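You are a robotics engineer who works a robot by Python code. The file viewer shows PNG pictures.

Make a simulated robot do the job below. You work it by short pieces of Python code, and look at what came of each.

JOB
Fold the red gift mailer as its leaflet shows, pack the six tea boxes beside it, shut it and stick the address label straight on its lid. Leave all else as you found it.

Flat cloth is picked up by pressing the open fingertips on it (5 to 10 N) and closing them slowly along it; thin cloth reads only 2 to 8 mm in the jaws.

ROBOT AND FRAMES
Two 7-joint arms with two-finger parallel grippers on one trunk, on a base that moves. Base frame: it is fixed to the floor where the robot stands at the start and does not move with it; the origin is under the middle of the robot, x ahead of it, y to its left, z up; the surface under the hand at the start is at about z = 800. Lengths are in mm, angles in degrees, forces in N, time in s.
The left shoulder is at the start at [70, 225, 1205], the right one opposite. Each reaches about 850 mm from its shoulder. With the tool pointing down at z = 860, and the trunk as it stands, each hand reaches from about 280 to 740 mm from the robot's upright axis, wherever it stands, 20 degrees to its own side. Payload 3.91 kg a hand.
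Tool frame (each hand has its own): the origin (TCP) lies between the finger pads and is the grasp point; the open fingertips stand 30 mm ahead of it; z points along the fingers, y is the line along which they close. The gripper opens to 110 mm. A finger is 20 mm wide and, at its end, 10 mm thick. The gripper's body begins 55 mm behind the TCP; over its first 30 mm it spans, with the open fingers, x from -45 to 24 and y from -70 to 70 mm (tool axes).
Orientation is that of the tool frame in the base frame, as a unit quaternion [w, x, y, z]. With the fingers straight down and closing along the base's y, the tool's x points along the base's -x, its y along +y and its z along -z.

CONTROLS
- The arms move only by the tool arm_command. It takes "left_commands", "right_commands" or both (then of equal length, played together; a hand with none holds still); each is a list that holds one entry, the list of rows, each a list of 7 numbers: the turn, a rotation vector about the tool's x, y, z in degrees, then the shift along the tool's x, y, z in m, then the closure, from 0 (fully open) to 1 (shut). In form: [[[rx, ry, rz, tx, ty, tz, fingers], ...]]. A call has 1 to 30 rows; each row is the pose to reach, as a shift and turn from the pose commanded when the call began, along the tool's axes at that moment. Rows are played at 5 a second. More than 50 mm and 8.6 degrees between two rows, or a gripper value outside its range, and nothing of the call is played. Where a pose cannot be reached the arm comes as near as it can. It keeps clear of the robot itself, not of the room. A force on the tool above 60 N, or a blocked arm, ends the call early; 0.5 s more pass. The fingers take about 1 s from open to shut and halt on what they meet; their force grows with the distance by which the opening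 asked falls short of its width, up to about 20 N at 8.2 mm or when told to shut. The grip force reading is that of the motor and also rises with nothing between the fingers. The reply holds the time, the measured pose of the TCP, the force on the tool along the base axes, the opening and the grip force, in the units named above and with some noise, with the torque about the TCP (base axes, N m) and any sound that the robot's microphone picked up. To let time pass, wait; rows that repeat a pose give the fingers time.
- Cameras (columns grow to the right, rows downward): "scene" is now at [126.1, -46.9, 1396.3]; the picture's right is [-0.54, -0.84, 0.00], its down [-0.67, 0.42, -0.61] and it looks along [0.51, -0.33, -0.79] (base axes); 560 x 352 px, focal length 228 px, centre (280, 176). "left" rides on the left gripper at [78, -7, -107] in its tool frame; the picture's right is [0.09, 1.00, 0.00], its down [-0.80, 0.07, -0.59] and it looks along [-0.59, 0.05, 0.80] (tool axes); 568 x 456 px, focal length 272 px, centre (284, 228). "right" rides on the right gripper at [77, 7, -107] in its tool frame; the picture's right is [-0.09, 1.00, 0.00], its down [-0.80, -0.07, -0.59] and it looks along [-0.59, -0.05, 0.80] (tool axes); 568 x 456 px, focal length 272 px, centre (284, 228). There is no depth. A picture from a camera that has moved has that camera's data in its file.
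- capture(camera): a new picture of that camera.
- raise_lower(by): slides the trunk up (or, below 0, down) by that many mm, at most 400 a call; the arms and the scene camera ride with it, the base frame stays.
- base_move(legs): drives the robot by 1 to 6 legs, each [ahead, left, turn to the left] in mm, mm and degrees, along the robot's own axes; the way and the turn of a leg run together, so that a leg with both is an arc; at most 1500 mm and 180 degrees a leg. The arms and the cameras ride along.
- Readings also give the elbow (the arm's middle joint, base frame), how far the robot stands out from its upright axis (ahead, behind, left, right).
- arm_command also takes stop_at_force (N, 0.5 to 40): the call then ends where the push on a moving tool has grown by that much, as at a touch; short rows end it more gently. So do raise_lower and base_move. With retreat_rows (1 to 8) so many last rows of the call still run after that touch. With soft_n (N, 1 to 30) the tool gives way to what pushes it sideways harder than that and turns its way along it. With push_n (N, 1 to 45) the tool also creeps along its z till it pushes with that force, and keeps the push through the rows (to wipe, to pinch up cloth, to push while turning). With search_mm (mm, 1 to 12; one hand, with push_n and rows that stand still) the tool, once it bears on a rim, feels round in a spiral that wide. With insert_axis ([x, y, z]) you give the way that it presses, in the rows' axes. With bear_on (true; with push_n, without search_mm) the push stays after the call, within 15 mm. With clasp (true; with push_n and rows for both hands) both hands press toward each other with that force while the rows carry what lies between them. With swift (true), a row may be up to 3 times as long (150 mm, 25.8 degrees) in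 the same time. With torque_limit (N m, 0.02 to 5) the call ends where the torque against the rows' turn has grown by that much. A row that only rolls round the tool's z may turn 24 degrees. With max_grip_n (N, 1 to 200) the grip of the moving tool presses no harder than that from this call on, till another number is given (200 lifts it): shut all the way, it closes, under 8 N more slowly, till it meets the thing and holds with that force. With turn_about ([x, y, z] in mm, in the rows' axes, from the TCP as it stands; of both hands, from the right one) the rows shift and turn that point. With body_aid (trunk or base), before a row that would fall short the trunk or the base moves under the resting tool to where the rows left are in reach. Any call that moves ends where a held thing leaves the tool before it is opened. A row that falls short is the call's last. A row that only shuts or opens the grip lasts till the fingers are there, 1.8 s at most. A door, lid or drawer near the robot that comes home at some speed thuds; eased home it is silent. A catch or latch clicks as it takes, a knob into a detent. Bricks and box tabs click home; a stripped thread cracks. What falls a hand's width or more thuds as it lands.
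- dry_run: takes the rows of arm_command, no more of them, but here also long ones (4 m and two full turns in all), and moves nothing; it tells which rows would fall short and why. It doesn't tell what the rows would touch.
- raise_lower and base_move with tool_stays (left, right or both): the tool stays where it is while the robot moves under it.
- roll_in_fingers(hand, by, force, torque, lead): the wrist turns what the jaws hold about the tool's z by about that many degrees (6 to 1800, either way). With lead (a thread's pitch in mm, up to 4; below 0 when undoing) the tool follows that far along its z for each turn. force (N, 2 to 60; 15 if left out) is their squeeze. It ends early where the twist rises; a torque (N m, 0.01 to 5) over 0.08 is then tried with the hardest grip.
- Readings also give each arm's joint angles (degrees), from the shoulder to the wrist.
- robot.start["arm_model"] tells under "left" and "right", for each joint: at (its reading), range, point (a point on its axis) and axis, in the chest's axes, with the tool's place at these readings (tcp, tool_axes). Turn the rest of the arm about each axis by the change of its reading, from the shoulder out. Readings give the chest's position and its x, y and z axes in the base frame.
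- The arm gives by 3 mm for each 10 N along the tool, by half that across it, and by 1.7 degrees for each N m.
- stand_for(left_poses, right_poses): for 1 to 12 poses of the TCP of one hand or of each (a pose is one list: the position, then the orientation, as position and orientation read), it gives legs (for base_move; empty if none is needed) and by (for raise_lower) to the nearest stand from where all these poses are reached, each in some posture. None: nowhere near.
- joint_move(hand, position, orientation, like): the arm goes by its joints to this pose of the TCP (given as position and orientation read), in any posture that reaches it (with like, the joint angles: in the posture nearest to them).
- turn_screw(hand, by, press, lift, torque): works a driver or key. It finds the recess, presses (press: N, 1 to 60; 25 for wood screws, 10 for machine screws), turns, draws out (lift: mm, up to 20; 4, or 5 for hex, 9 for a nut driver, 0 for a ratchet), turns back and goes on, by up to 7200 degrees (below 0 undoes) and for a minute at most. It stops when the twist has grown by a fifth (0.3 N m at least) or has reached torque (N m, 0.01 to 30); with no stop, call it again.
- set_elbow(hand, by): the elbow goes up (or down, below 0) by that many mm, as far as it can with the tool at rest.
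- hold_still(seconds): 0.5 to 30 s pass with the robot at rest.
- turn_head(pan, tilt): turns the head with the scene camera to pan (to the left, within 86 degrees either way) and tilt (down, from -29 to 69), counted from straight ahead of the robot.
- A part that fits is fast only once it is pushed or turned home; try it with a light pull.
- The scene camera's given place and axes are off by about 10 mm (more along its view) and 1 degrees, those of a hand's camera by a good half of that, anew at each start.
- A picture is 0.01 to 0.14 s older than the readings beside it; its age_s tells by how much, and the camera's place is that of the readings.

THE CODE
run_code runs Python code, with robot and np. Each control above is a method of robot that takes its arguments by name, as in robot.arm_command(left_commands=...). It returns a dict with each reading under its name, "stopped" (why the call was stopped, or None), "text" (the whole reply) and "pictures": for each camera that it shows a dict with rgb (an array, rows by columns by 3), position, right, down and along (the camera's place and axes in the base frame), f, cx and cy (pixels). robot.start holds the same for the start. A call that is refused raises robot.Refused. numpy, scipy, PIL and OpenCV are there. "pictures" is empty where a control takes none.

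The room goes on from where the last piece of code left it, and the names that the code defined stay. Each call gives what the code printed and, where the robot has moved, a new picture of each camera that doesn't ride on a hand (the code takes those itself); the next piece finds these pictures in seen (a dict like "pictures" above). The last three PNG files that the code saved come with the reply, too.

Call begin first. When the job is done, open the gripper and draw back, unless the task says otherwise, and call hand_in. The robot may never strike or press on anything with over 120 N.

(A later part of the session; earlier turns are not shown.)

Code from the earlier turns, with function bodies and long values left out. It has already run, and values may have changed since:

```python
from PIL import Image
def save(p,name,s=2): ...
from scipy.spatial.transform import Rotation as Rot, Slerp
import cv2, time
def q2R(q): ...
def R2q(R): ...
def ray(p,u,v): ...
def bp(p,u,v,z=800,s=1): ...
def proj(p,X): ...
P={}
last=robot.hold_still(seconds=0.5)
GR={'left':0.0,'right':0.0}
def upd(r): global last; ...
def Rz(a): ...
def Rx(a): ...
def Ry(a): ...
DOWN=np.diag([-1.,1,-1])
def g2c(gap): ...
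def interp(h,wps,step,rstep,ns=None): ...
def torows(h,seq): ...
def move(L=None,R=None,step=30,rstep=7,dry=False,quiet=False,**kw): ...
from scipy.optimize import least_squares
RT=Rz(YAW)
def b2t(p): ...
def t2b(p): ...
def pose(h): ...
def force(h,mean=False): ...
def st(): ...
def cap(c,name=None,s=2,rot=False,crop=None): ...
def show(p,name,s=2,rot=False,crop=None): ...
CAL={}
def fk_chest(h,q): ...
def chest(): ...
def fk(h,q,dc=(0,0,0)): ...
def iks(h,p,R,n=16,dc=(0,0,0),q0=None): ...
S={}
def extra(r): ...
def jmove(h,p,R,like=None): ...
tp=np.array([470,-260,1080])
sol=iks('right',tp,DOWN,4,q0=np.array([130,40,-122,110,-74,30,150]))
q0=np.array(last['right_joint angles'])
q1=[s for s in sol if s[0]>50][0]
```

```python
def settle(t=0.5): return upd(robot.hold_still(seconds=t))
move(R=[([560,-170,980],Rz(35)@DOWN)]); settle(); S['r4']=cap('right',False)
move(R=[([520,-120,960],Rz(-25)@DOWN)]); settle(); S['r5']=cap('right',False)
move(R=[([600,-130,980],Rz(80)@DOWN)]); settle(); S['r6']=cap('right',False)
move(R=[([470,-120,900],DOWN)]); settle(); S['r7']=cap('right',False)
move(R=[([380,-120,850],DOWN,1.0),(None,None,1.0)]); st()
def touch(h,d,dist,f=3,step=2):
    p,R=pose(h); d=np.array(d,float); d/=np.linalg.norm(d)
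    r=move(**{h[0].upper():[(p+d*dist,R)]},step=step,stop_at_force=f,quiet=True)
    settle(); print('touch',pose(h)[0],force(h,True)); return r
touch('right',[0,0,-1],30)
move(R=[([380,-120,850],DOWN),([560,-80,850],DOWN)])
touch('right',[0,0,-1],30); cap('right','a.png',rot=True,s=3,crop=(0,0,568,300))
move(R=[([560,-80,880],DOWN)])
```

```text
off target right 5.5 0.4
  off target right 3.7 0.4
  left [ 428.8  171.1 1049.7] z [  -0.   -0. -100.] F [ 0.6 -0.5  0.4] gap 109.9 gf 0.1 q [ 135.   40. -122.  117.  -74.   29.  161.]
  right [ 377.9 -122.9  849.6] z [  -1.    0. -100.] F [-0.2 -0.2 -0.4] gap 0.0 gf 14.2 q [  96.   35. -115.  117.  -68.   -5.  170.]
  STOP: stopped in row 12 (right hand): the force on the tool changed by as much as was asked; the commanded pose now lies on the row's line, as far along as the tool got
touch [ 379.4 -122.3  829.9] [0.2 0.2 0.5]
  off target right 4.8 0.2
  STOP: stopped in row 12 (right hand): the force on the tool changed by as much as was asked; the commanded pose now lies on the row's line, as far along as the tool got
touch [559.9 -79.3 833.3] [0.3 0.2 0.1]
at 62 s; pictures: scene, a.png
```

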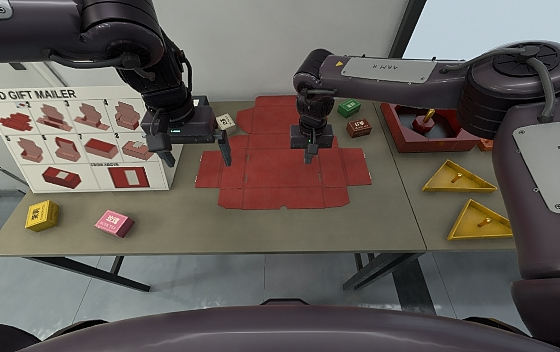

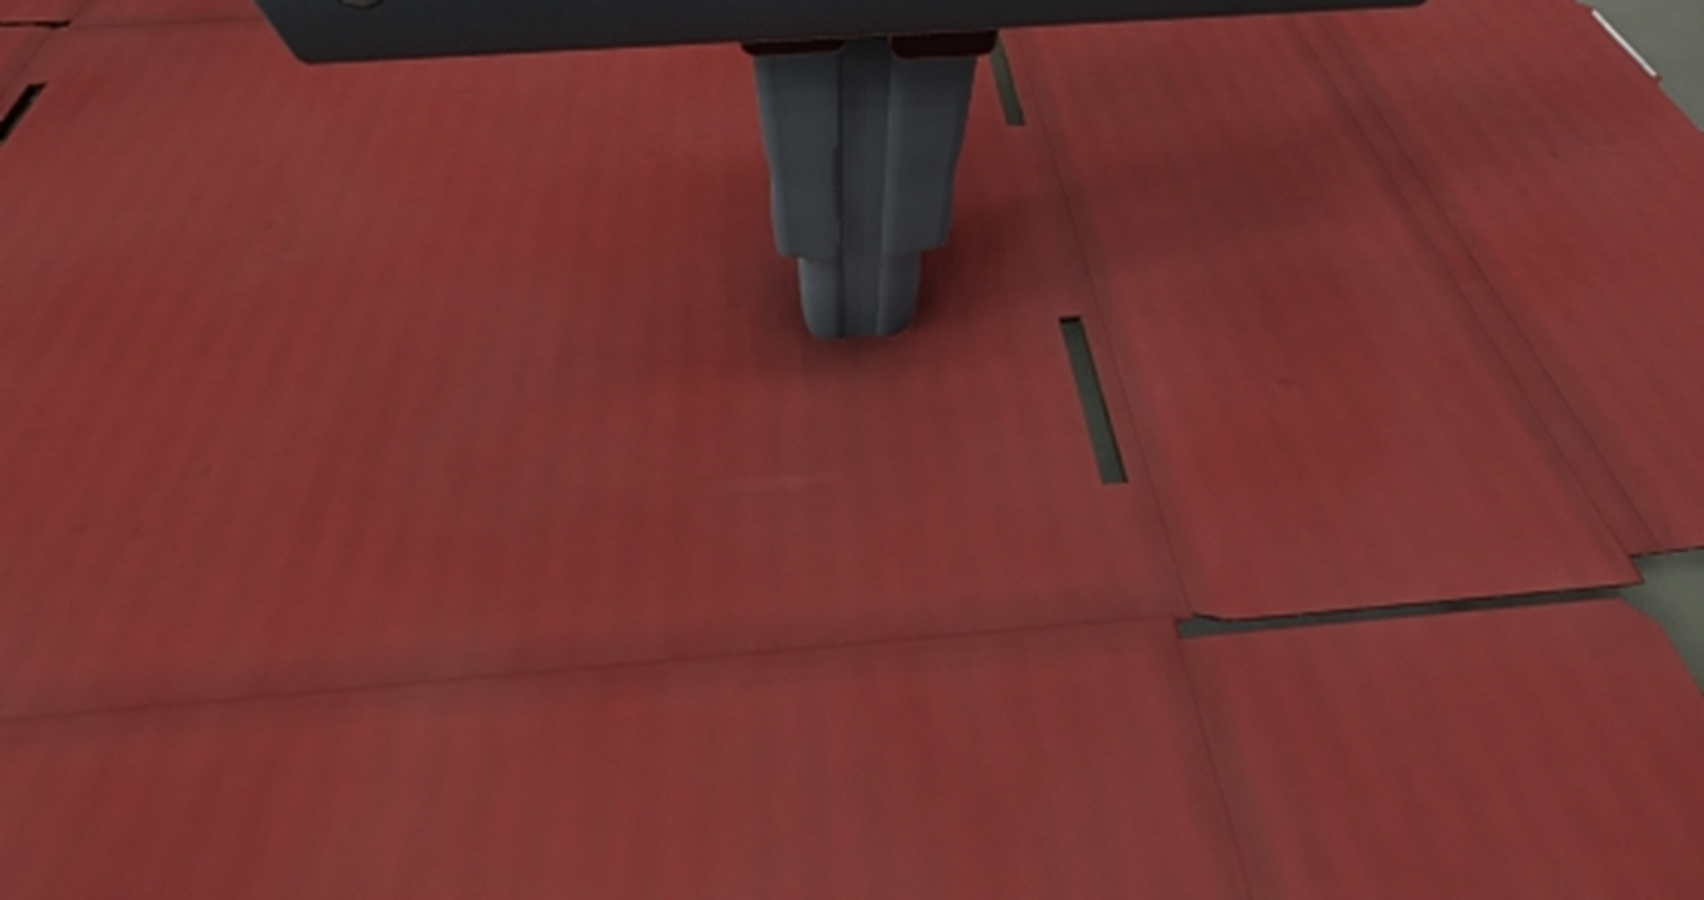

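```python
CMD={}
def sync(h=None):
    for k in ([h] if h else ['left','right']): CMD[k]=pose(k)
def cpose(h): return CMD[h][0].copy(),CMD[h][1].copy()
def interp(h,wps,step,rstep,ns=None):
    p0,R0=cpose(h); g0=GR[h]; out=[]; nn=[]
    for i,w in enumerate(wps):
        p1=p0 if w[0] is None else np.array(w[0],float); R1=R0 if (len(w)<2 or w[1] is None) else w[1]; g1=g0 if (len(w)<3 or w[2] is None) else w[2]
        rv=Rot.from_matrix(R0.T@R1).as_rotvec()
        n=max(1,int(np.ceil(np.linalg.norm(p1-p0)/step)),int(np.ceil(np.degrees(np.linalg.norm(rv))/rstep)))
        nn.append(n)
        if ns is not None: n=ns[i]
        for k in range(1,n+1):
            t=k/n; out.append((p0+(p1-p0)*t,R0@Rot.from_rotvec(rv*t).as_matrix(),g0+(g1-g0)*t))
        p0,R0,g0=p1,R1,g1
    return out,nn
def torows(h,seq):
    p0,R0=cpose(h)
    return [[*map(float,np.degrees(Rot.from_matrix(R0.T@R).as_rotvec())),*map(float,R0.T@(p-p0)/1000),float(np.clip(g,0,1))] for p,R,g in seq]
class Halt(Exception): pass
def move(L=None,R=None,step=30,rstep=7,dry=False,quiet=False,ok=False,hold=0.5,**kw):
    W={h:w for h,w in(('left',L),('right',R)) if w is not None}
    nn={h:interp(h,w,step,rstep)[1] for h,w in W.items()}
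    if len(W)==2 and len(L)==len(R):
        ns=list(np.maximum(nn['left'],nn['right'])); seq={h:interp(h,w,step,rstep,ns)[0] for h,w in W.items()}
    else:
        seq={h:interp(h,w,step,rstep)[0] for h,w in W.items()}
    N=max(len(s) for s in seq.values())
    for h in seq: seq[h]+= [seq[h][-1]]*(N-len(seq[h]))
    if dry:
        idx=np.unique(np.round(np.linspace(0,N-1,min(N,30))).astype(int))
        r=robot.dry_run(**{h+'_commands':[torows(h,[seq[h][i] for i in idx])] for h in seq}); print('dry:',r['text']); return r
    i=0; bad=False
    while i<N:
        r=upd(robot.arm_command(**{h+'_commands':[torows(h,seq[h][i:i+30])] for h in seq},**kw))
        for h in seq:
            e=seq[h][i:i+30][-1]; GR[h]=float(e[2]); CMD[h]=(e[0].copy(),e[1].copy())
        e=extra(r)
        if e and not quiet: print('  >',e)
        if r['stopped'] or 'out of reach' in e:
            bad=True
            if quiet: print('  STOP:',r['stopped'] or e)
            break
        i+=30
    if hold or bad: settle(max(hold,0.5))
    for h in seq:
        p,Rr=pose(h); d=np.linalg.norm(p-CMD[h][0]); a=np.degrees(np.linalg.norm(Rot.from_matrix(Rr.T@CMD[h][1]).as_rotvec()))
        if bad or 'push_n' in kw or 'soft_n' in kw: sync(h)
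        elif hold and (d>2 or a>1.2): print('  off target',h,p-CMD[h][0],round(a,1),'F',force(h,True))
    if bad and not ok and 'stop_at_force' not in kw: raise Halt(r['stopped'] or e)
    return r
def jmove(h,p,R,like=None):
    kw={} if like is None else dict(like=[float(x) for x in like])
    r=upd(robot.joint_move(hand=h,position=[float(x) for x in t2b(p)],orientation=R2q(RT@R),**kw)); print(extra(r),r['stopped']); settle(); sync(h); return r
def touch(h,d,dist,f=3,step=2):
    p,R=cpose(h); d=np.array(d,float); d/=np.linalg.norm(d)
    r=move(**{h[0].upper():[(p+d*dist,R)]},step=step,stop_at_force=f,quiet=True)
    print('touch',pose(h)[0],force(h,True)); return r
settle(); sync(); st()
move(R=[([450,-250,1000],DOWN)])
move(L=[([540,130,980],Rz(-35)@DOWN)]); S['l2']=cap('left',False)
move(L=[([500,100,960],Rz(15)@DOWN)]); S['l3']=cap('left',False)
move(L=[([600,110,980],Rz(-80)@DOWN)]); S['l4']=cap('left',False)
move(L=[([470,100,900],DOWN)]); S['l5']=cap('left',False)
move(L=[([380,120,850],DOWN,1.0),(None,None,1.0)])
touch('left',[0,0,-1],30)
move(L=[([380,120,850],DOWN),([560,80,850],DOWN)])
touch('left',[0,0,-1],30)
move(L=[([560,80,880],DOWN),([420,250,1000],DOWN)]); st()
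S['s1']=cap('scene','a.png',s=3)
```

```text
left [ 428.5  171.3 1050.2] z [  -0.   -0. -100.] F [ 0.3 -0.1  0.3] gap 109.9 gf 0.0 q [ 135.   40. -122.  117.  -74.   30.  161.]
  right [561.2 -80.5 880.1] z [   0.   -0. -100.] F [ 0.   0.  -0.3] gap 0.0 gf 14.0 q [  97.   14. -113.   71.  -72.   13.  148.]
  off target right [-1.4 -0.8 -4.1] 0.0 F [-0.  -0.2 -0.2]
  off target left [ 1.9 -0.6 -0.4] 0.3 F [ 0.2  0.1 -0.1]
  off target left [ 0.4  1.5 -3.2] 0.4 F [-0.3 -0.2 -0.5]
  STOP: stopped in row 12 (left hand): the force on the tool changed by as much as was asked; the commanded pose now lies on the row's line, as far along as the tool got
touch [381.1 120.5 829.9] [0.1 0.5 0.1]
  off target left [-0.7 -2.5  0.3] 0.4 F [-0.  -0.1  0.1]
  STOP: stopped in row 11 (left hand): the force on the tool changed by as much as was asked; the commanded pose now lies on the row's line, as far along as the tool got
touch [560.3  78.2 832.6] [0.  0.1 0.1]
  off target left [-2.8  4.4 -0.2] 0.4 F [ 0.5 -0.2  0.2]
  left [417.2 254.4 999.8] z [  -0.    0. -100.] F [ 0.5 -0.2  0.2] gap 0.2 gf 16.0 q [ 127.   57. -122.  119.  -80.   16.  149.]
  right [ 448.3 -250.6  997.6] z [   0.    0. -100.] F [-0.2  0.1  0. ] gap 0.0 gf 14.5 q [ 125.   51. -124.  112.  -77.   18.  147.]
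at 94 s; pictures: scene, a.png
```

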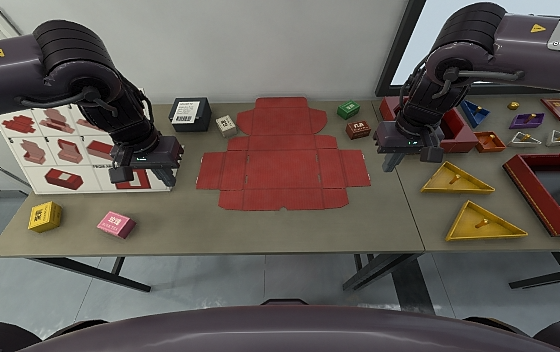

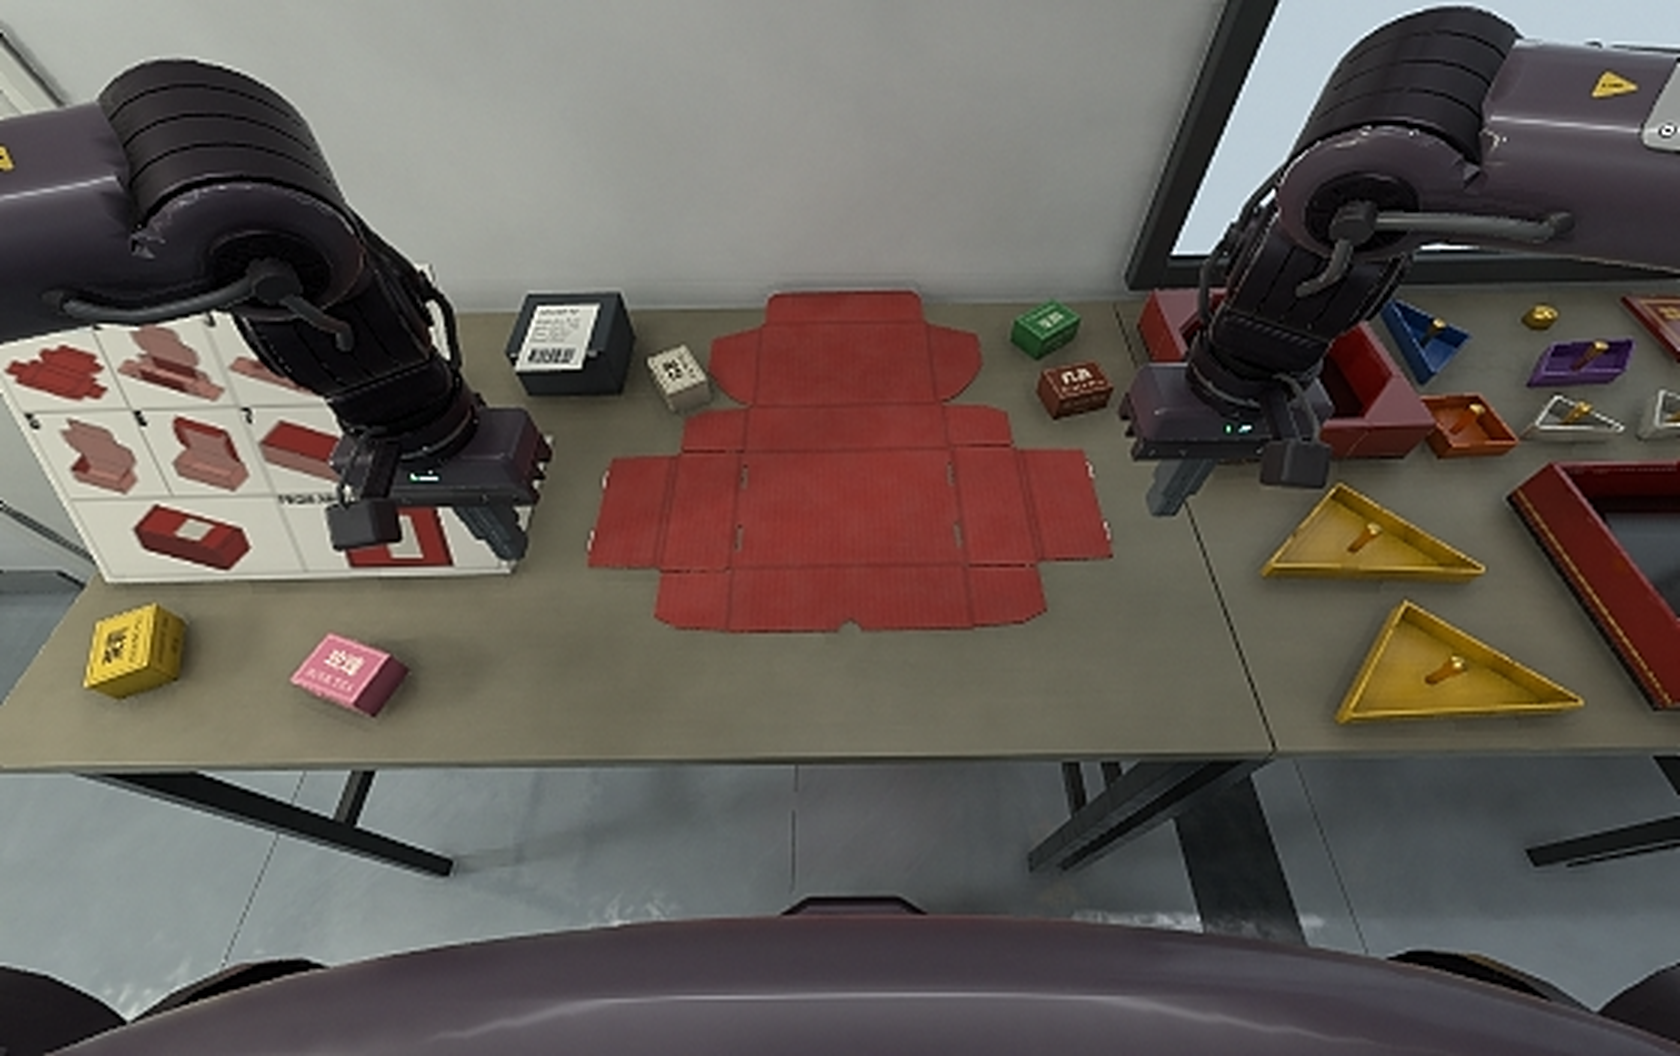

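```python
ZB=802.5
slots0=np.array([[545,113,ZB],[630,113,ZB],[545,-122,ZB],[630,-122,ZB]],float)
def redness(p):
    a=np.asarray(p['rgb']).astype(float); return (a[...,0]-a[...,1])/(a[...,0]+a[...,1]+10)
def rect(p,x0,x1,y0,y1,z=ZB,res=2,img=None):
    xs=np.arange(x1,x0,-1/res); ys=np.arange(y1,y0,-1/res); X,Y=np.meshgrid(xs,ys,indexing='ij')
    uv=proj(p,np.stack([X.ravel(),Y.ravel(),np.full(X.size,z)],1)).reshape(X.shape+(2,)).astype(np.float32)
    return cv2.remap(np.asarray(p['rgb']).astype(np.uint8) if img is None else img,uv[...,0],uv[...,1],cv2.INTER_CUBIC),xs,ys
from scipy import ndimage as ndi
obs=[]; tiles=[]
for k,p in S.items():
    row=[]
    for j,s in enumerate(slots0):
        im,xs,ys=rect(p,s[0]-35,s[0]+35,s[1]-22,s[1]+22,res=2); row.append(im)
        a=im.astype(float); rd=a[...,0]-a[...,1]; med=np.median(rd)
        if med<40: continue
        m=np.clip((med-rd)/med-0.25,0,None); lab,nl=ndi.label(m>0)
        for l in range(1,nl+1):
            ii,jj=np.nonzero(lab==l)
            if ii.min()==0 or jj.min()==0 or ii.max()==len(xs)-1 or jj.max()==len(ys)-1: continue
            L_=(ii.max()-ii.min())/2; W_=(jj.max()-jj.min())/2
            if 26<L_<42 and W_<11:
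                wv=m[ii,jj]; c=np.array([(xs[ii]*wv).sum()/wv.sum(),(ys[jj]*wv).sum()/wv.sum(),ZB])
                obs.append((k,j,proj(p,c)[0])); print(k,j,c,L_,W_)
    tiles.append(np.vstack(row))
Image.fromarray(np.hstack(tiles)).save('a.png')
```

```text
l1 0 [545.2 114.4 802.5] 33.5 6.5
l1 1 [627.7 113.8 802.5] 34.0 8.0
l1 2 [ 543.6 -114.3  802.5] 33.5 8.0
l1 3 [ 626.1 -115.3  802.5] 33.5 7.5
r1 0 [541.2 108.3 802.5] 33.0 7.5
r1 1 [623.4 107.3 802.5] 32.5 7.0
r1 2 [ 538.7 -123.6  802.5] 33.5 7.5
r1 3 [ 620.8 -124.2  802.5] 33.5 7.5
r2 0 [541.5 110.7 802.5] 34.0 6.5
r2 1 [624.8 109.7 802.5] 33.0 7.5
r2 2 [ 539.2 -122.1  802.5] 34.0 7.5
r2 3 [ 622.1 -122.6  802.5] 33.0 6.5
r3 3 [ 624.7 -120.7  802.5] 33.0 6.5
r4 0 [542.3 111.5 802.5] 33.0 7.0
r4 2 [ 540.6 -120.   802.5] 33.5 7.0
r4 3 [ 623.6 -120.8  802.5] 33.0 6.0
r5 2 [ 538.6 -123.8  802.5] 33.5 6.0
r5 3 [ 620.8 -124.3  802.5] 33.0 6.0
r6 0 [541.6 113.  802.5] 32.0 8.0
r6 2 [ 540.2 -116.6  802.5] 33.5 6.5
r6 3 [ 622.8 -117.2  802.5] 33.0 6.0
r7 0 [540.5 108.1 802.5] 32.0 5.5
r7 1 [622.4 106.8 802.5] 32.5 5.5
r7 2 [ 538.2 -122.2  802.5] 33.0 6.5
l2 0 [545.9 108.3 802.5] 32.5 5.5
l2 1 [627.4 108.  802.5] 33.0 6.0
l3 0 [544.  114.9 802.5] 32.5 5.5
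l3 1 [626.4 114.8 802.5] 33.0 6.0
l3 2 [ 543.1 -112.4  802.5] 32.5 6.0
l3 3 [ 624.7 -112.9  802.5] 32.5 6.0
l4 0 [540.  103.9 802.5] 33.0 5.5
l4 1 [622.  103.7 802.5] 33.0 5.5
l4 2 [ 539.5 -125.8  802.5] 32.0 8.5
l5 0 [541.8 112.7 802.5] 32.0 5.5
l5 2 [ 540.3 -112.2  802.5] 32.5 6.0
s1 0 [536.7 103.9 802.5] 31.5 9.0
s1 1 [619.5 104.7 802.5] 30.0 8.5
s1 2 [ 542.9 -125.9  802.5] 33.5 10.5
s1 3 [ 623.5 -125.6  802.5] 31.0 9.0
at 94 s; pictures: a.png
```

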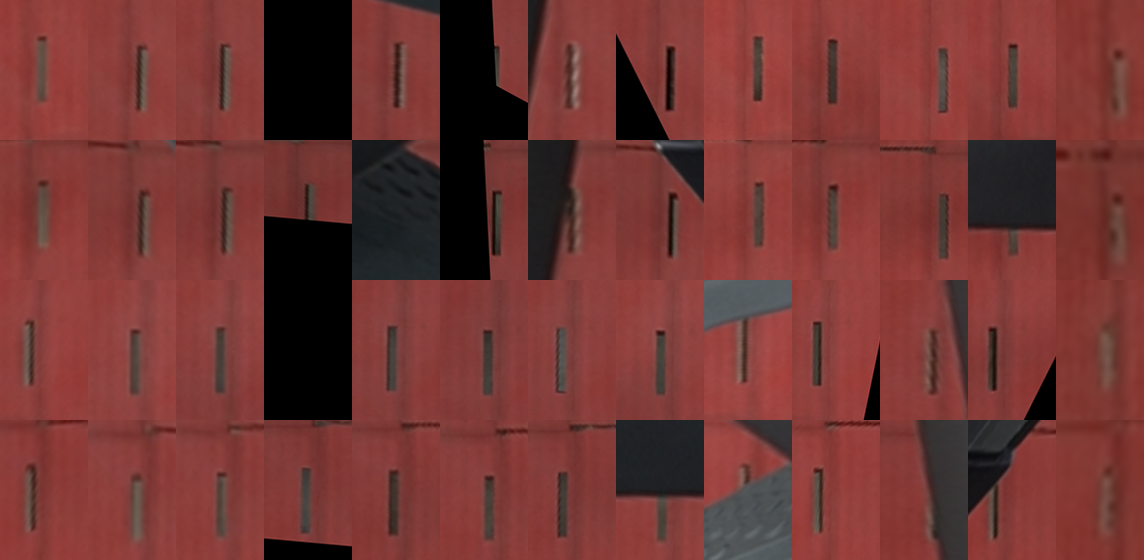

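```python
def corr(p,d):
    q=dict(p); r=p['raw']; Rc=np.stack([r['right'],r['down'],r['along']],1)
    q['position']=r['position']+Rc@d[:3]; Rc=Rc@Rot.from_rotvec(np.radians(d[3:6])).as_matrix(); q['right'],q['down'],q['along']=Rc.T; return q
ci={'left':0,'right':1,'scene':2}
def res(x):
    out=[]
    for k,j,uv in obs:
        p=S[k]; d=x[8+6*ci[p['cam']]:14+6*ci[p['cam']]]
        out+=list((proj(corr(p,d),np.r_[x[2*j:2*j+2],ZB])[0]-uv)/0.5)
    out+=list(x[8:]/np.array([5,5,5,.6,.6,.6]*2+[8,8,10,1,1,1]))
    return np.array(out)
s=least_squares(res,np.r_[slots0[:,:2].ravel(),np.zeros(18)])
print(s.x[:8].reshape(4,2)); print(np.round(s.x[8:].reshape(3,6),2).tolist()); print(np.sqrt(np.mean(s.fun[:-18]**2))*0.5)
for c in ci: CAL[c]=s.x[8+6*ci[c]:14+6*ci[c]]
for k in S: S[k]=corr(S[k],CAL[S[k]['cam']])
from PIL import ImageDraw
def gridmap(p,x0,x1,y0,y1,z=ZB,res=2,name='a.png',g=50,pts=None):
    im,xs,ys=rect(p,x0,x1,y0,y1,z,res); im=Image.fromarray(im); d=ImageDraw.Draw(im,'RGBA')
    for x in range(int(np.ceil(x0/g))*g,int(x1)+1,g): d.line([(0,(x1-x)*res),(im.width,(x1-x)*res)],fill=(255,255,0,70)); d.text((2,(x1-x)*res),str(x),fill=(255,255,0))
    for y in range(int(np.ceil(y0/g))*g,int(y1)+1,g): d.line([((y1-y)*res,0),((y1-y)*res,im.height)],fill=(255,255,0,70)); d.text(((y1-y)*res+2,2),str(y),fill=(255,255,0))
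    if pts is not None:
        for q in pts: u,v=(y1-q[1])*res,(x1-q[0])*res; d.ellipse([u-3,v-3,u+3,v+3],outline=(0,255,255))
    im.save(name)
gridmap(S['r1'],300,800,-400,200,res=2.5,name='a.png')
gridmap(S['r3'],600,1000,-400,250,res=2.5,name='b.png')
gridmap(S['s1'],250,1000,-500,800,res=1.3,name='c.png',z=800)
```

```text
[[ 536.5  112.9]
 [ 620.1  112.8]
 [ 536.5 -120.2]
 [ 620.3 -120.3]]
[[0.46, -2.64, -10.83, 0.52, 0.03, -0.29], [2.2, -2.63, -5.43, -0.22, 0.02, -0.43], [-1.89, 1.69, -9.53, -0.03, -0.4, 0.85]]
0.3851487341674428
at 94 s; pictures: a.png, b.png, c.png
```

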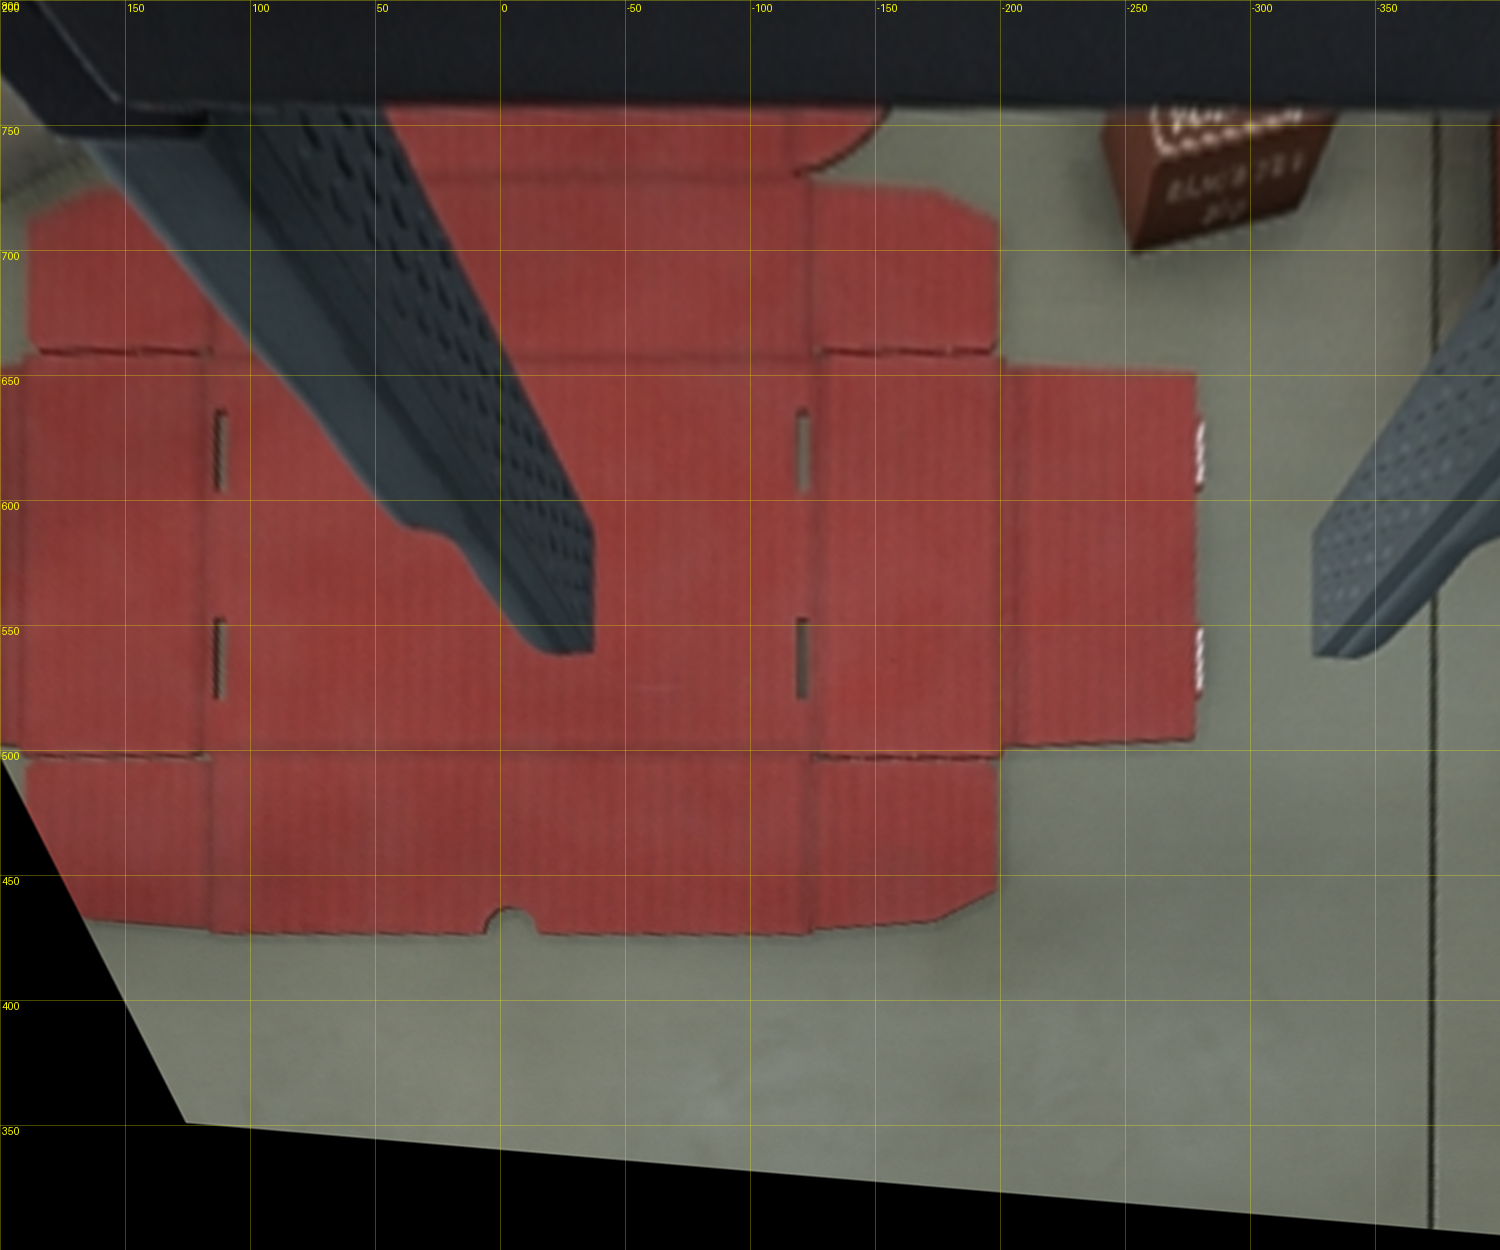

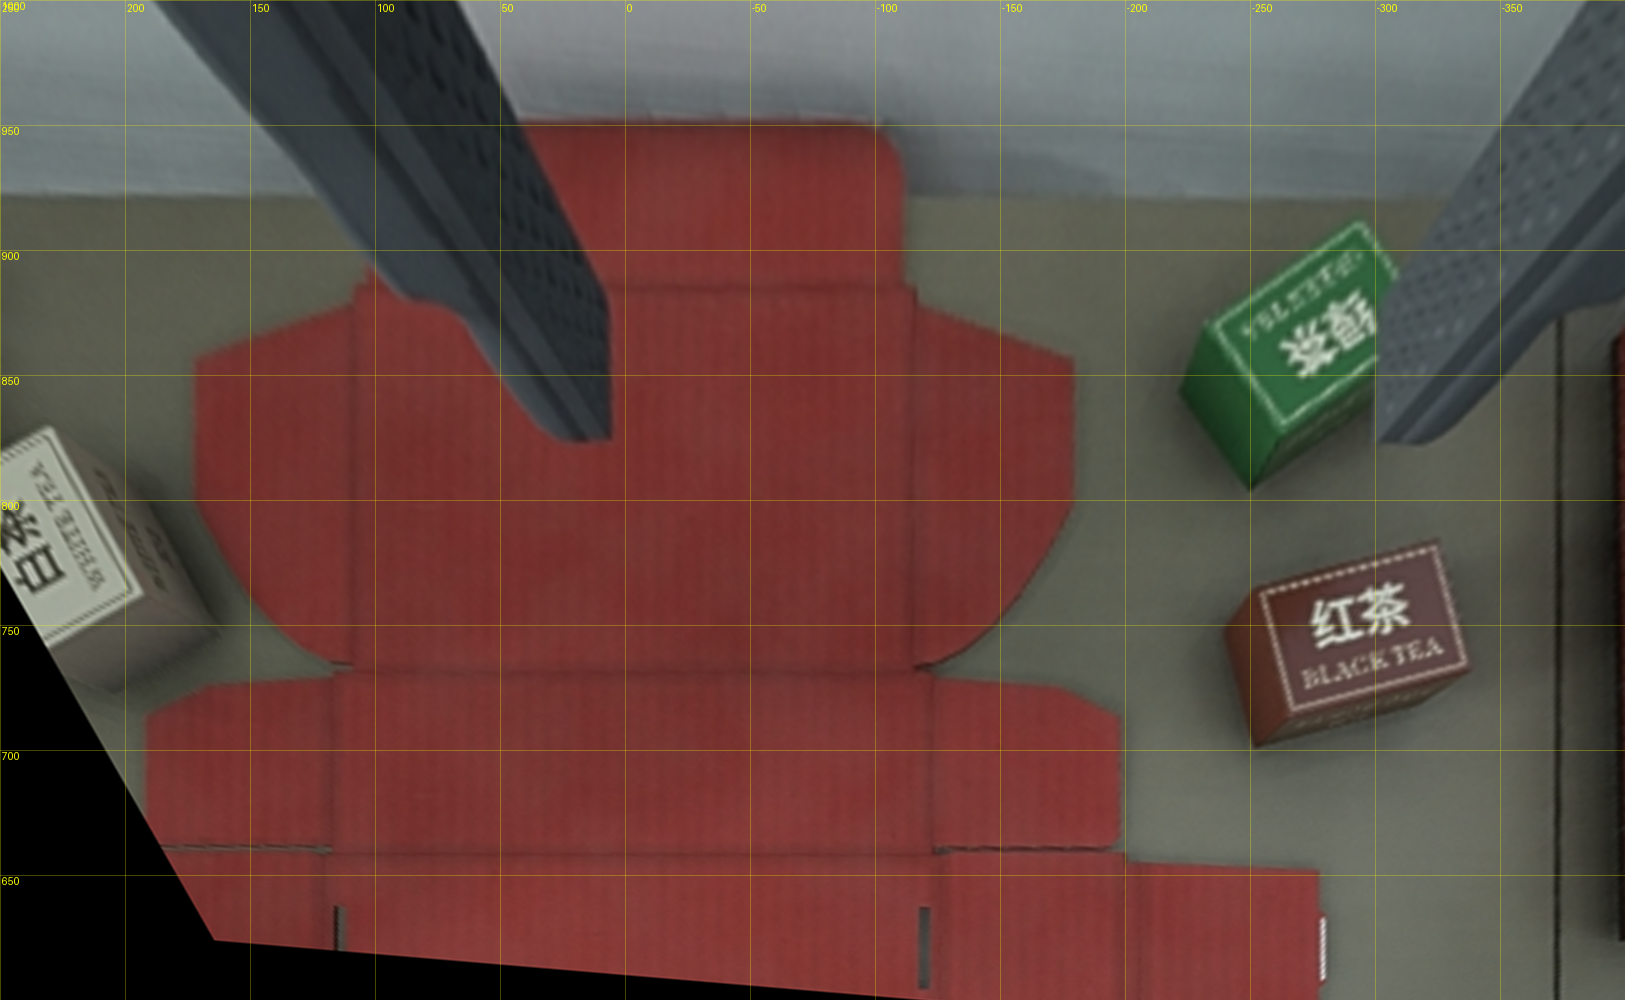

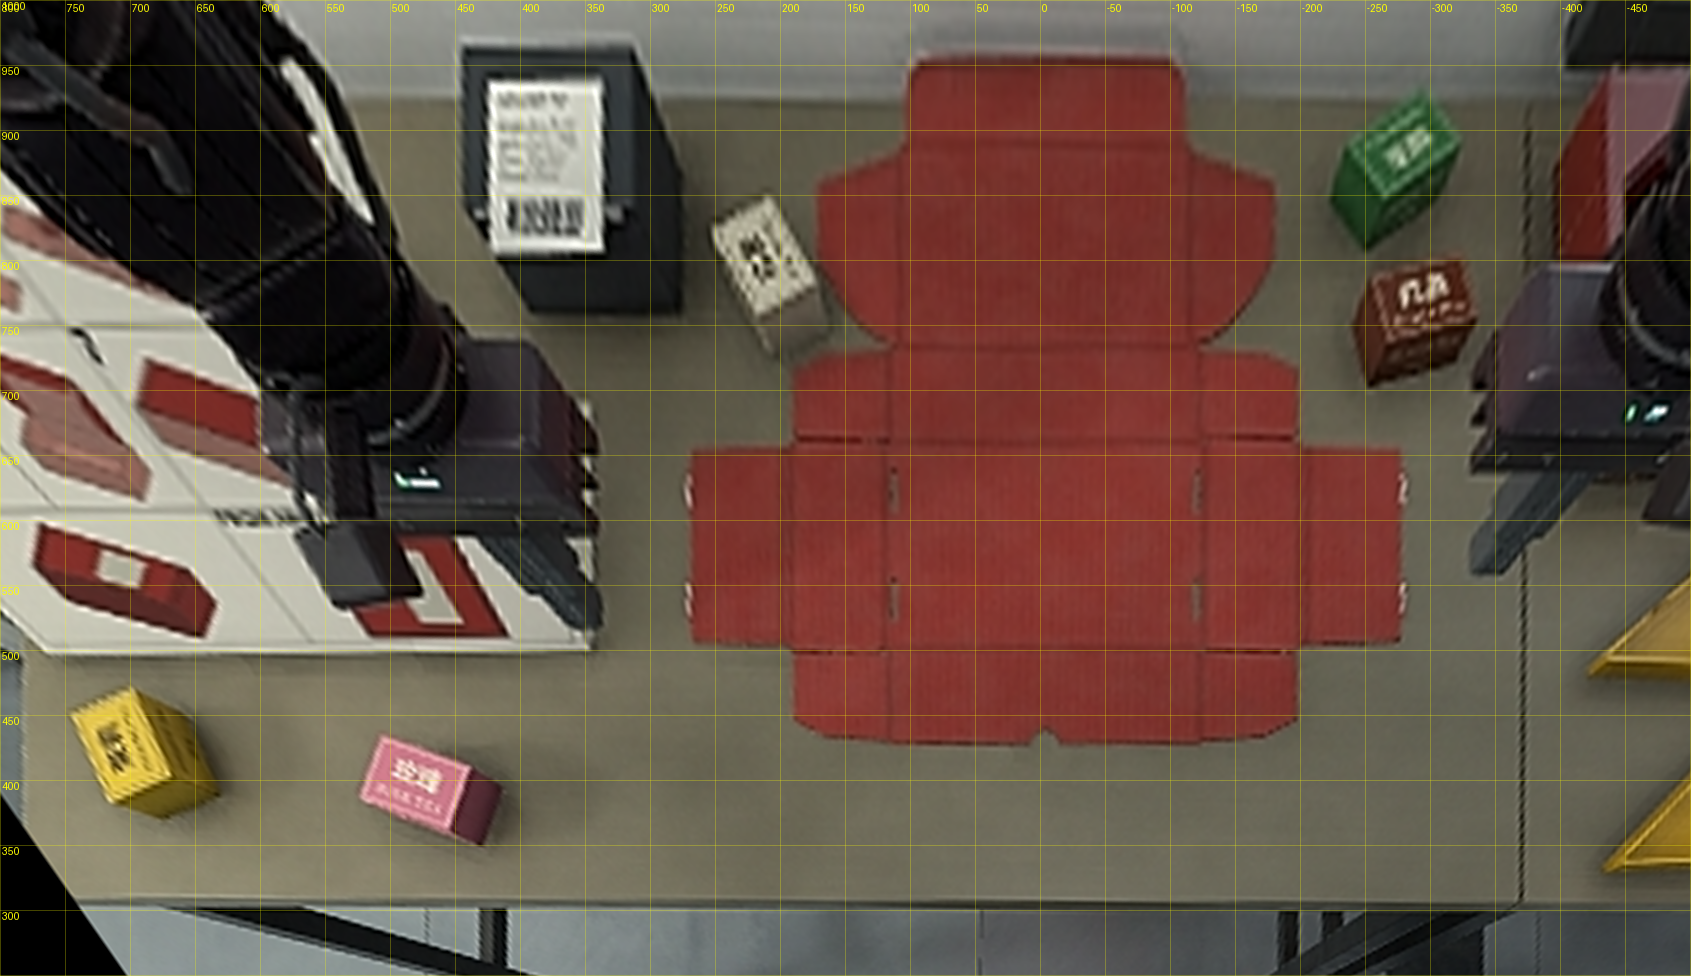

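```python
def fix(h,n=2,tol=0.8):
    # re-aim so that the measured pose meets the tracked target (free air only)
    tp,tR=cpose(h)
    for i in range(n):
        p,R=pose(h)
        if np.linalg.norm(p-tp)<tol: break
        sync(h); move(**{h[0].upper():[(tp,tR)]},quiet=True)
    return pose(h)[0]
move(R=[([620,-4,900],DOWN,0.0),([620,-4,842],DOWN,0.0)])
touch('right',[0,0,-1],15)
p,R=cpose('right')
move(R=[(p,R),(p,R),(p,R),(p,R),(p,R),(p+[0,-20,0],R)],step=5,push_n=5); st()
cap('right','a.png',rot=True,s=3,crop=(0,0,568,300))
```

```text
off target right [-2.3  1.5  0.6] 0.1 F [-0.   0.1  0.1]
  STOP: stopped in row 6 (right hand): the force on the tool changed by as much as was asked; the commanded pose now lies on the row's line, as far along as the tool got
touch [618.4  -4.9 833.1] [-0.7 -0.4  0.8]
  left [ 415.7  253.6 1000. ] z [  -0.   -0. -100.] F [-0.   0.1  0. ] gap 0.2 gf 15.3 q [ 127.   57. -122.  120.  -80.   16.  149.]
  right [617.9 -24.6 833.1] z [   0.    0. -100.] F [-0.8  1.7  5.5] gap 109.8 gf 0.0 q [  88.  -12. -130.   32.  -64.   31.  142.]
at 103 s; pictures: scene, a.png
```

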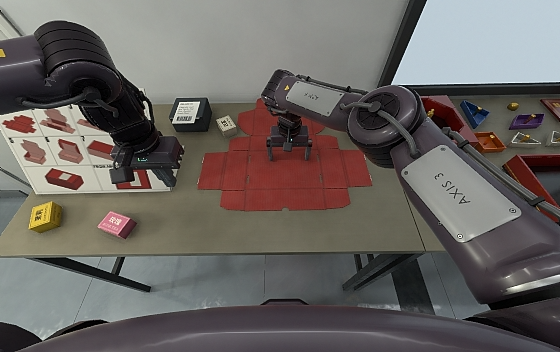

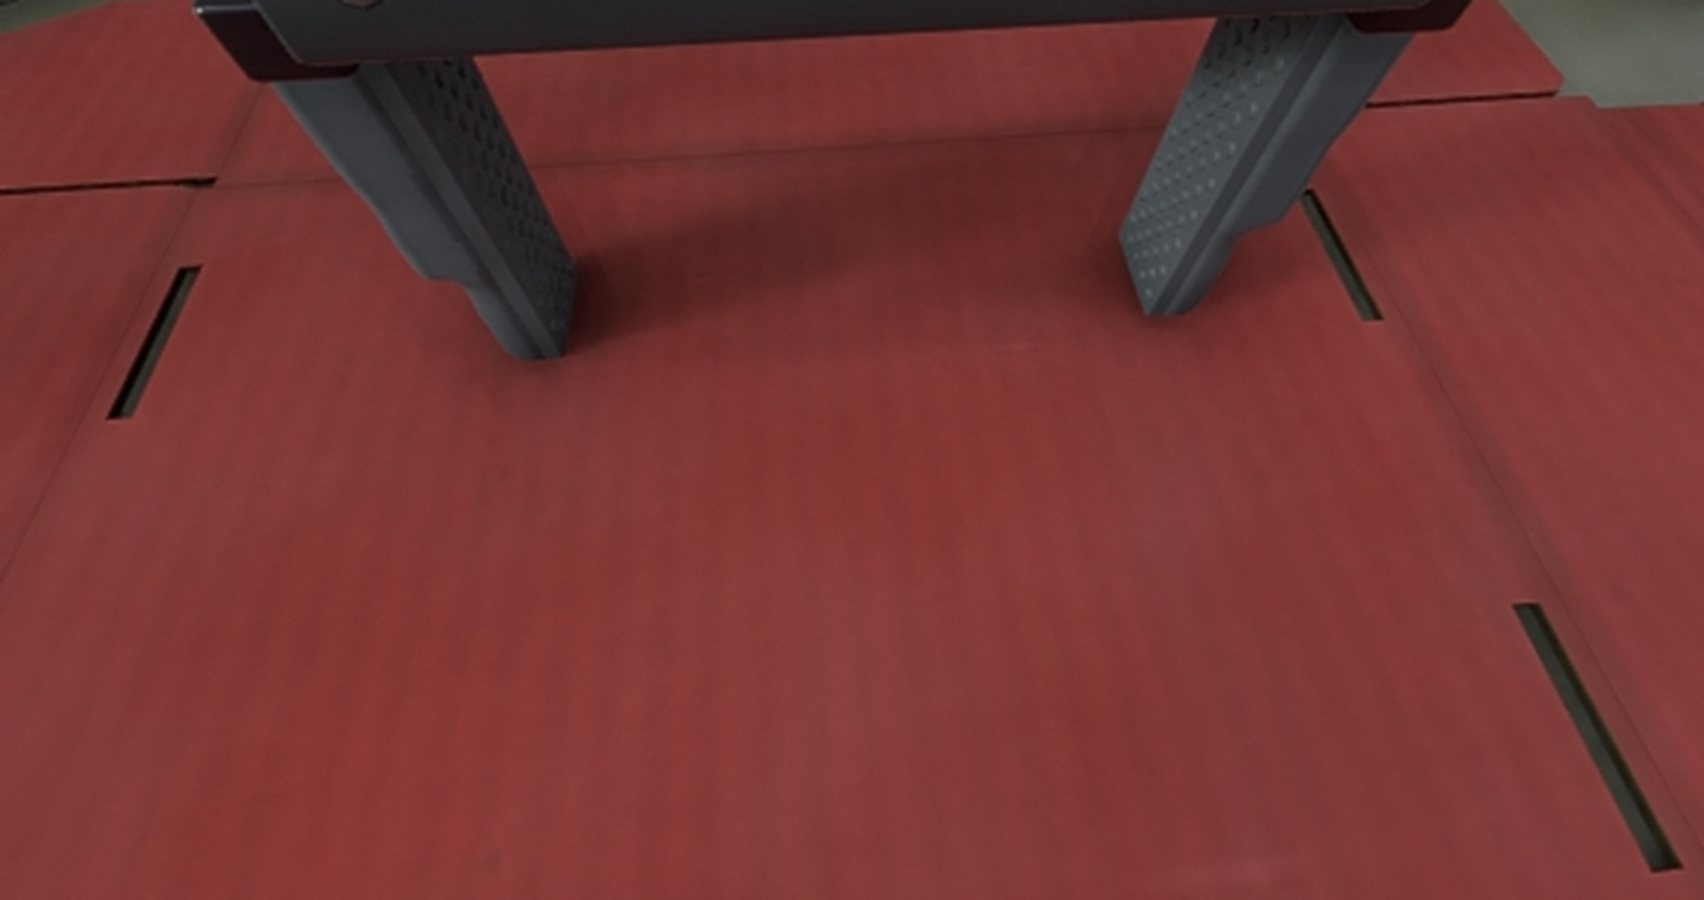

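```python
gridmap(P['right'],480,700,-220,180,res=3,name='a.png',g=20)
for uv in [(155,343),(1342,255),(1597,737)]:
    print(bp(P['right'],567-((uv[0]+.5)/3-.5),299-((uv[1]+.5)/3-.5),ZB))
```

```text
[619.6 110.9 802.5]
[ 620.7 -124.2  802.5]
[ 536.2 -123.9  802.5]
at 103 s; pictures: a.png
```

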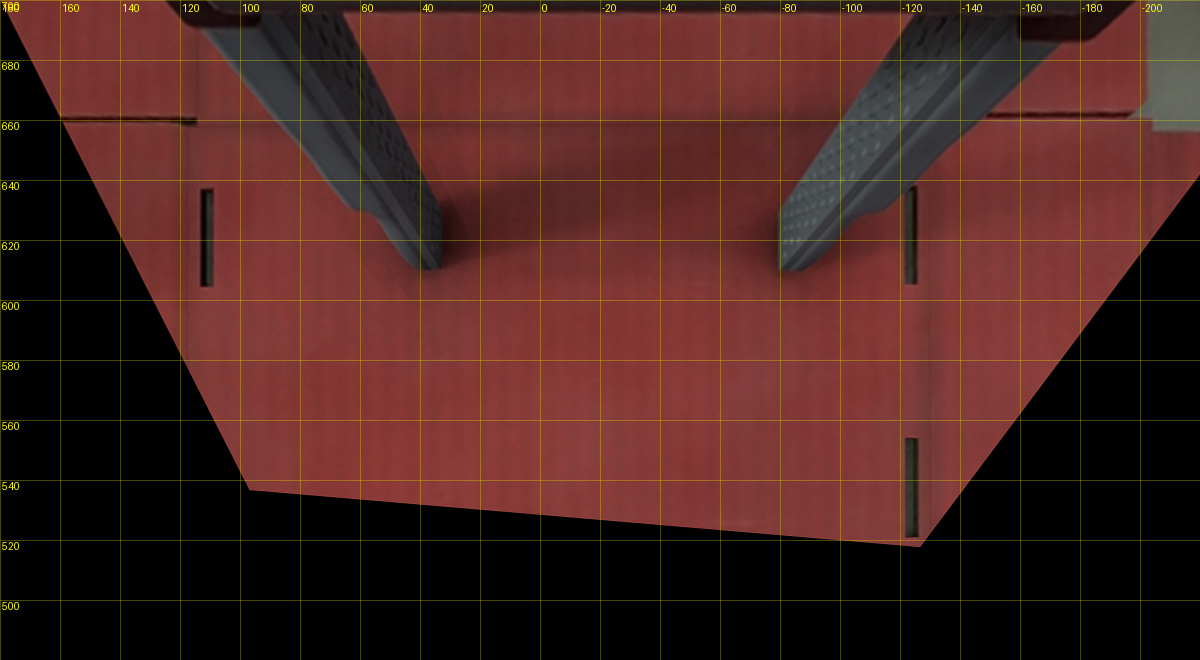

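```python
p,R=cpose('right'); move(R=[(p+[0,0,40],DOWN),([450,-220,980],DOWN)])
def tcp_for(pt,R,loc): return np.array(pt,float)-R@np.array(loc,float)
def toolpt(h,loc):
    p,R=pose(h); return p+R@np.array(loc,float)
# left finger (+y) low, pad faces -y
Rp=Rx(-5)@DOWN
print(np.round(Rp*100)); print(Rp@np.array([0,55,30]),Rp@np.array([0,-55,30]))
PL=[0,55,30]
move(L=[([450,200,950],DOWN,0.0),(tcp_for([578,284,850],Rp,PL),Rp,0.0),(tcp_for([578,284,812],Rp,PL),Rp,0.0)])
touch('left',[0,0,-1],16); print(toolpt('left',PL))
cap('left','a.png',rot=True,s=3,crop=(0,0,568,300)); st()
```

```text
off target right [ 0.1 -0.3 -2.3] 0.5 F [-0.1  0.2  0.1]
[[-100.    0.    0.]
 [   0.  100.   -9.]
 [   0.   -9. -100.]]
[  0.   52.2 -34.7] [  0.  -57.4 -25.1]
  off target left [-3.1  5.8 -1. ] 0.5 F [ 0.1  0.1 -0.2]
  STOP: stopped in row 7 (left hand): the force on the tool changed by as much as was asked; the commanded pose now lies on the row's line, as far along as the tool got
touch [574.5 237.3 835.2] [-0.  -0.   0.3]
[574.2 289.7 800.8]
  left [574.5 237.3 835.2] z [  -0.   -8. -100.] F [-0.  -0.   0.3] gap 109.7 gf 0.0 q [  96.   33. -123.   72.  -59.   17.  132.]
  right [ 450.3 -220.6  977.6] z [   1.    0. -100.] F [-0.1  0.3 -0.3] gap 109.9 gf 0.0 q [ 120.   47. -120.  112.  -75.   15.  151.]
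at 113 s; pictures: scene, a.png
```

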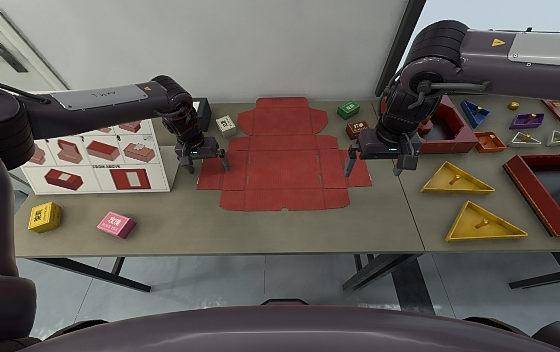

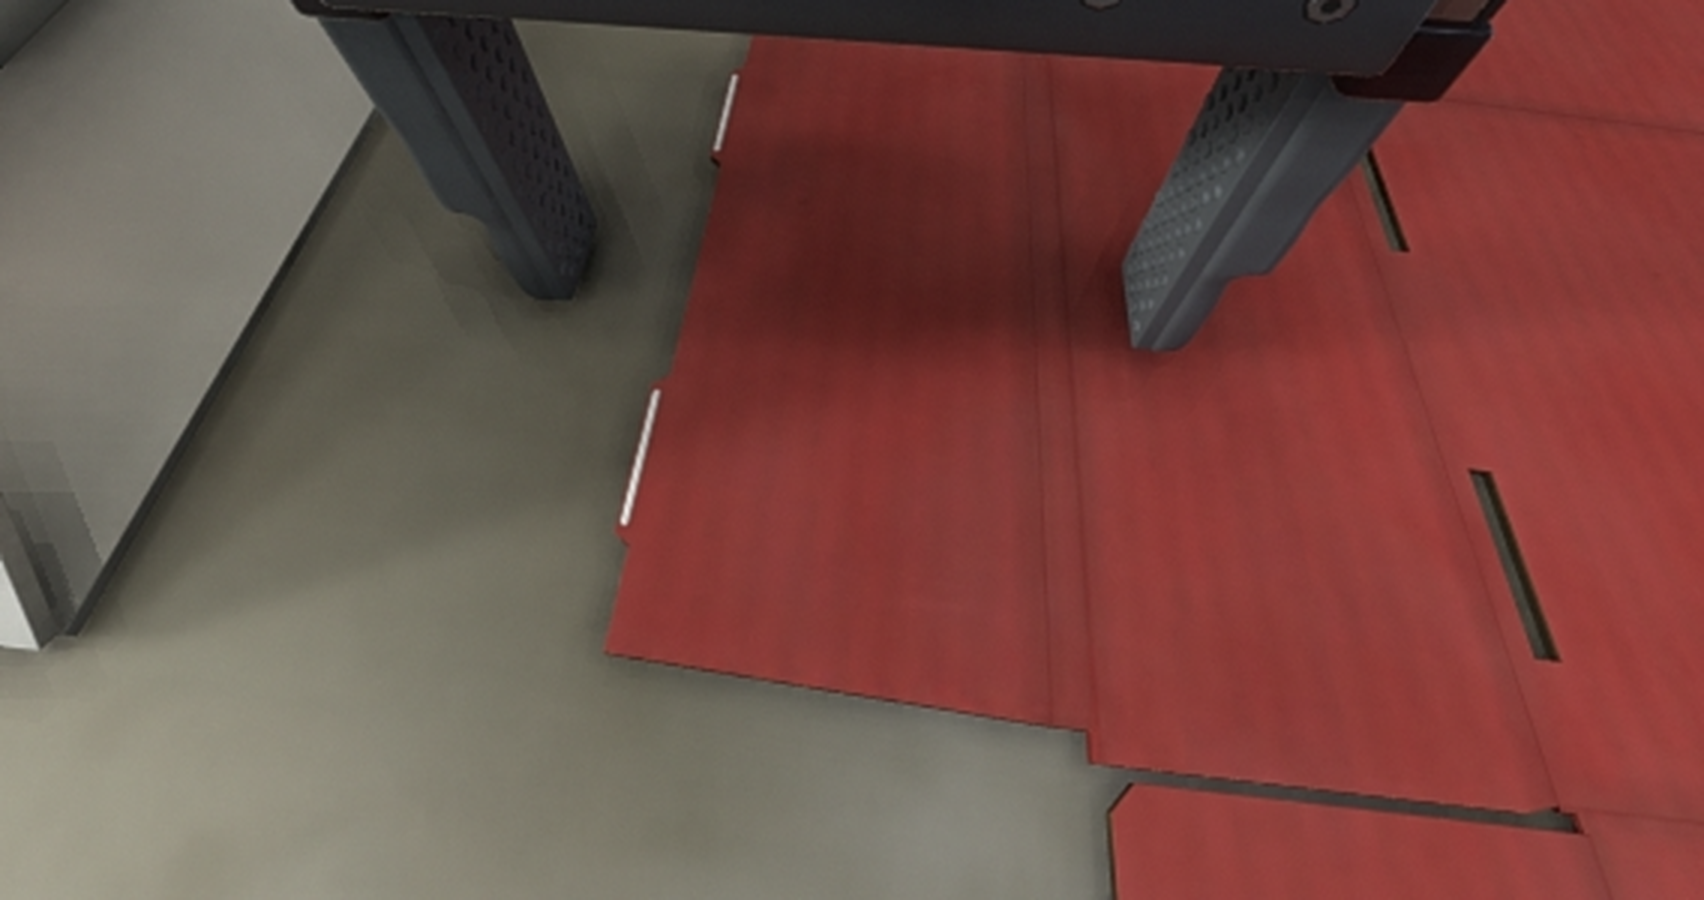

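```python
move(R=[([430,-180,980],Rz(0)@Ry(35)@DOWN)],dry=True)
move(R=[([430,-180,980],Rz(120)@Ry(-20)@DOWN)],dry=True)
```

```text
dry: every row is in reach
dry: every row is in reach
at 113 s; pictures: scene
```

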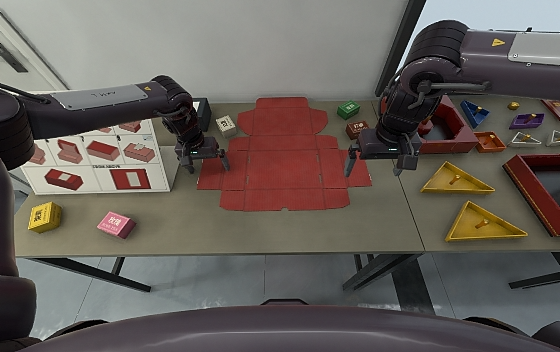

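```python
move(R=[([400,-220,980],Rz(130)@Ry(-25)@DOWN)])
pb=cap('right','a.png',rot=True,s=3,crop=(0,0,568,300)); st()
move(R=[([450,-220,980],DOWN)])
```

```text
off target right [ 0.8 -1.6 -2.2] 0.5 F [-0.  -0.1  0.2]
  left [573.9 236.4 836.7] z [  -0.   -8. -100.] F [-0.1 -0.5 -0.3] gap 109.7 gf 0.1 q [  96.   33. -123.   72.  -59.   17.  133.]
  right [ 400.8 -221.6  977.8] z [-27.  32. -91.] F [-0.  -0.1  0.2] gap 109.9 gf 0.0 q [ 123.   56. -128.  111.  -69.   37.   13.]
at 122 s; pictures: scene, a.png
```

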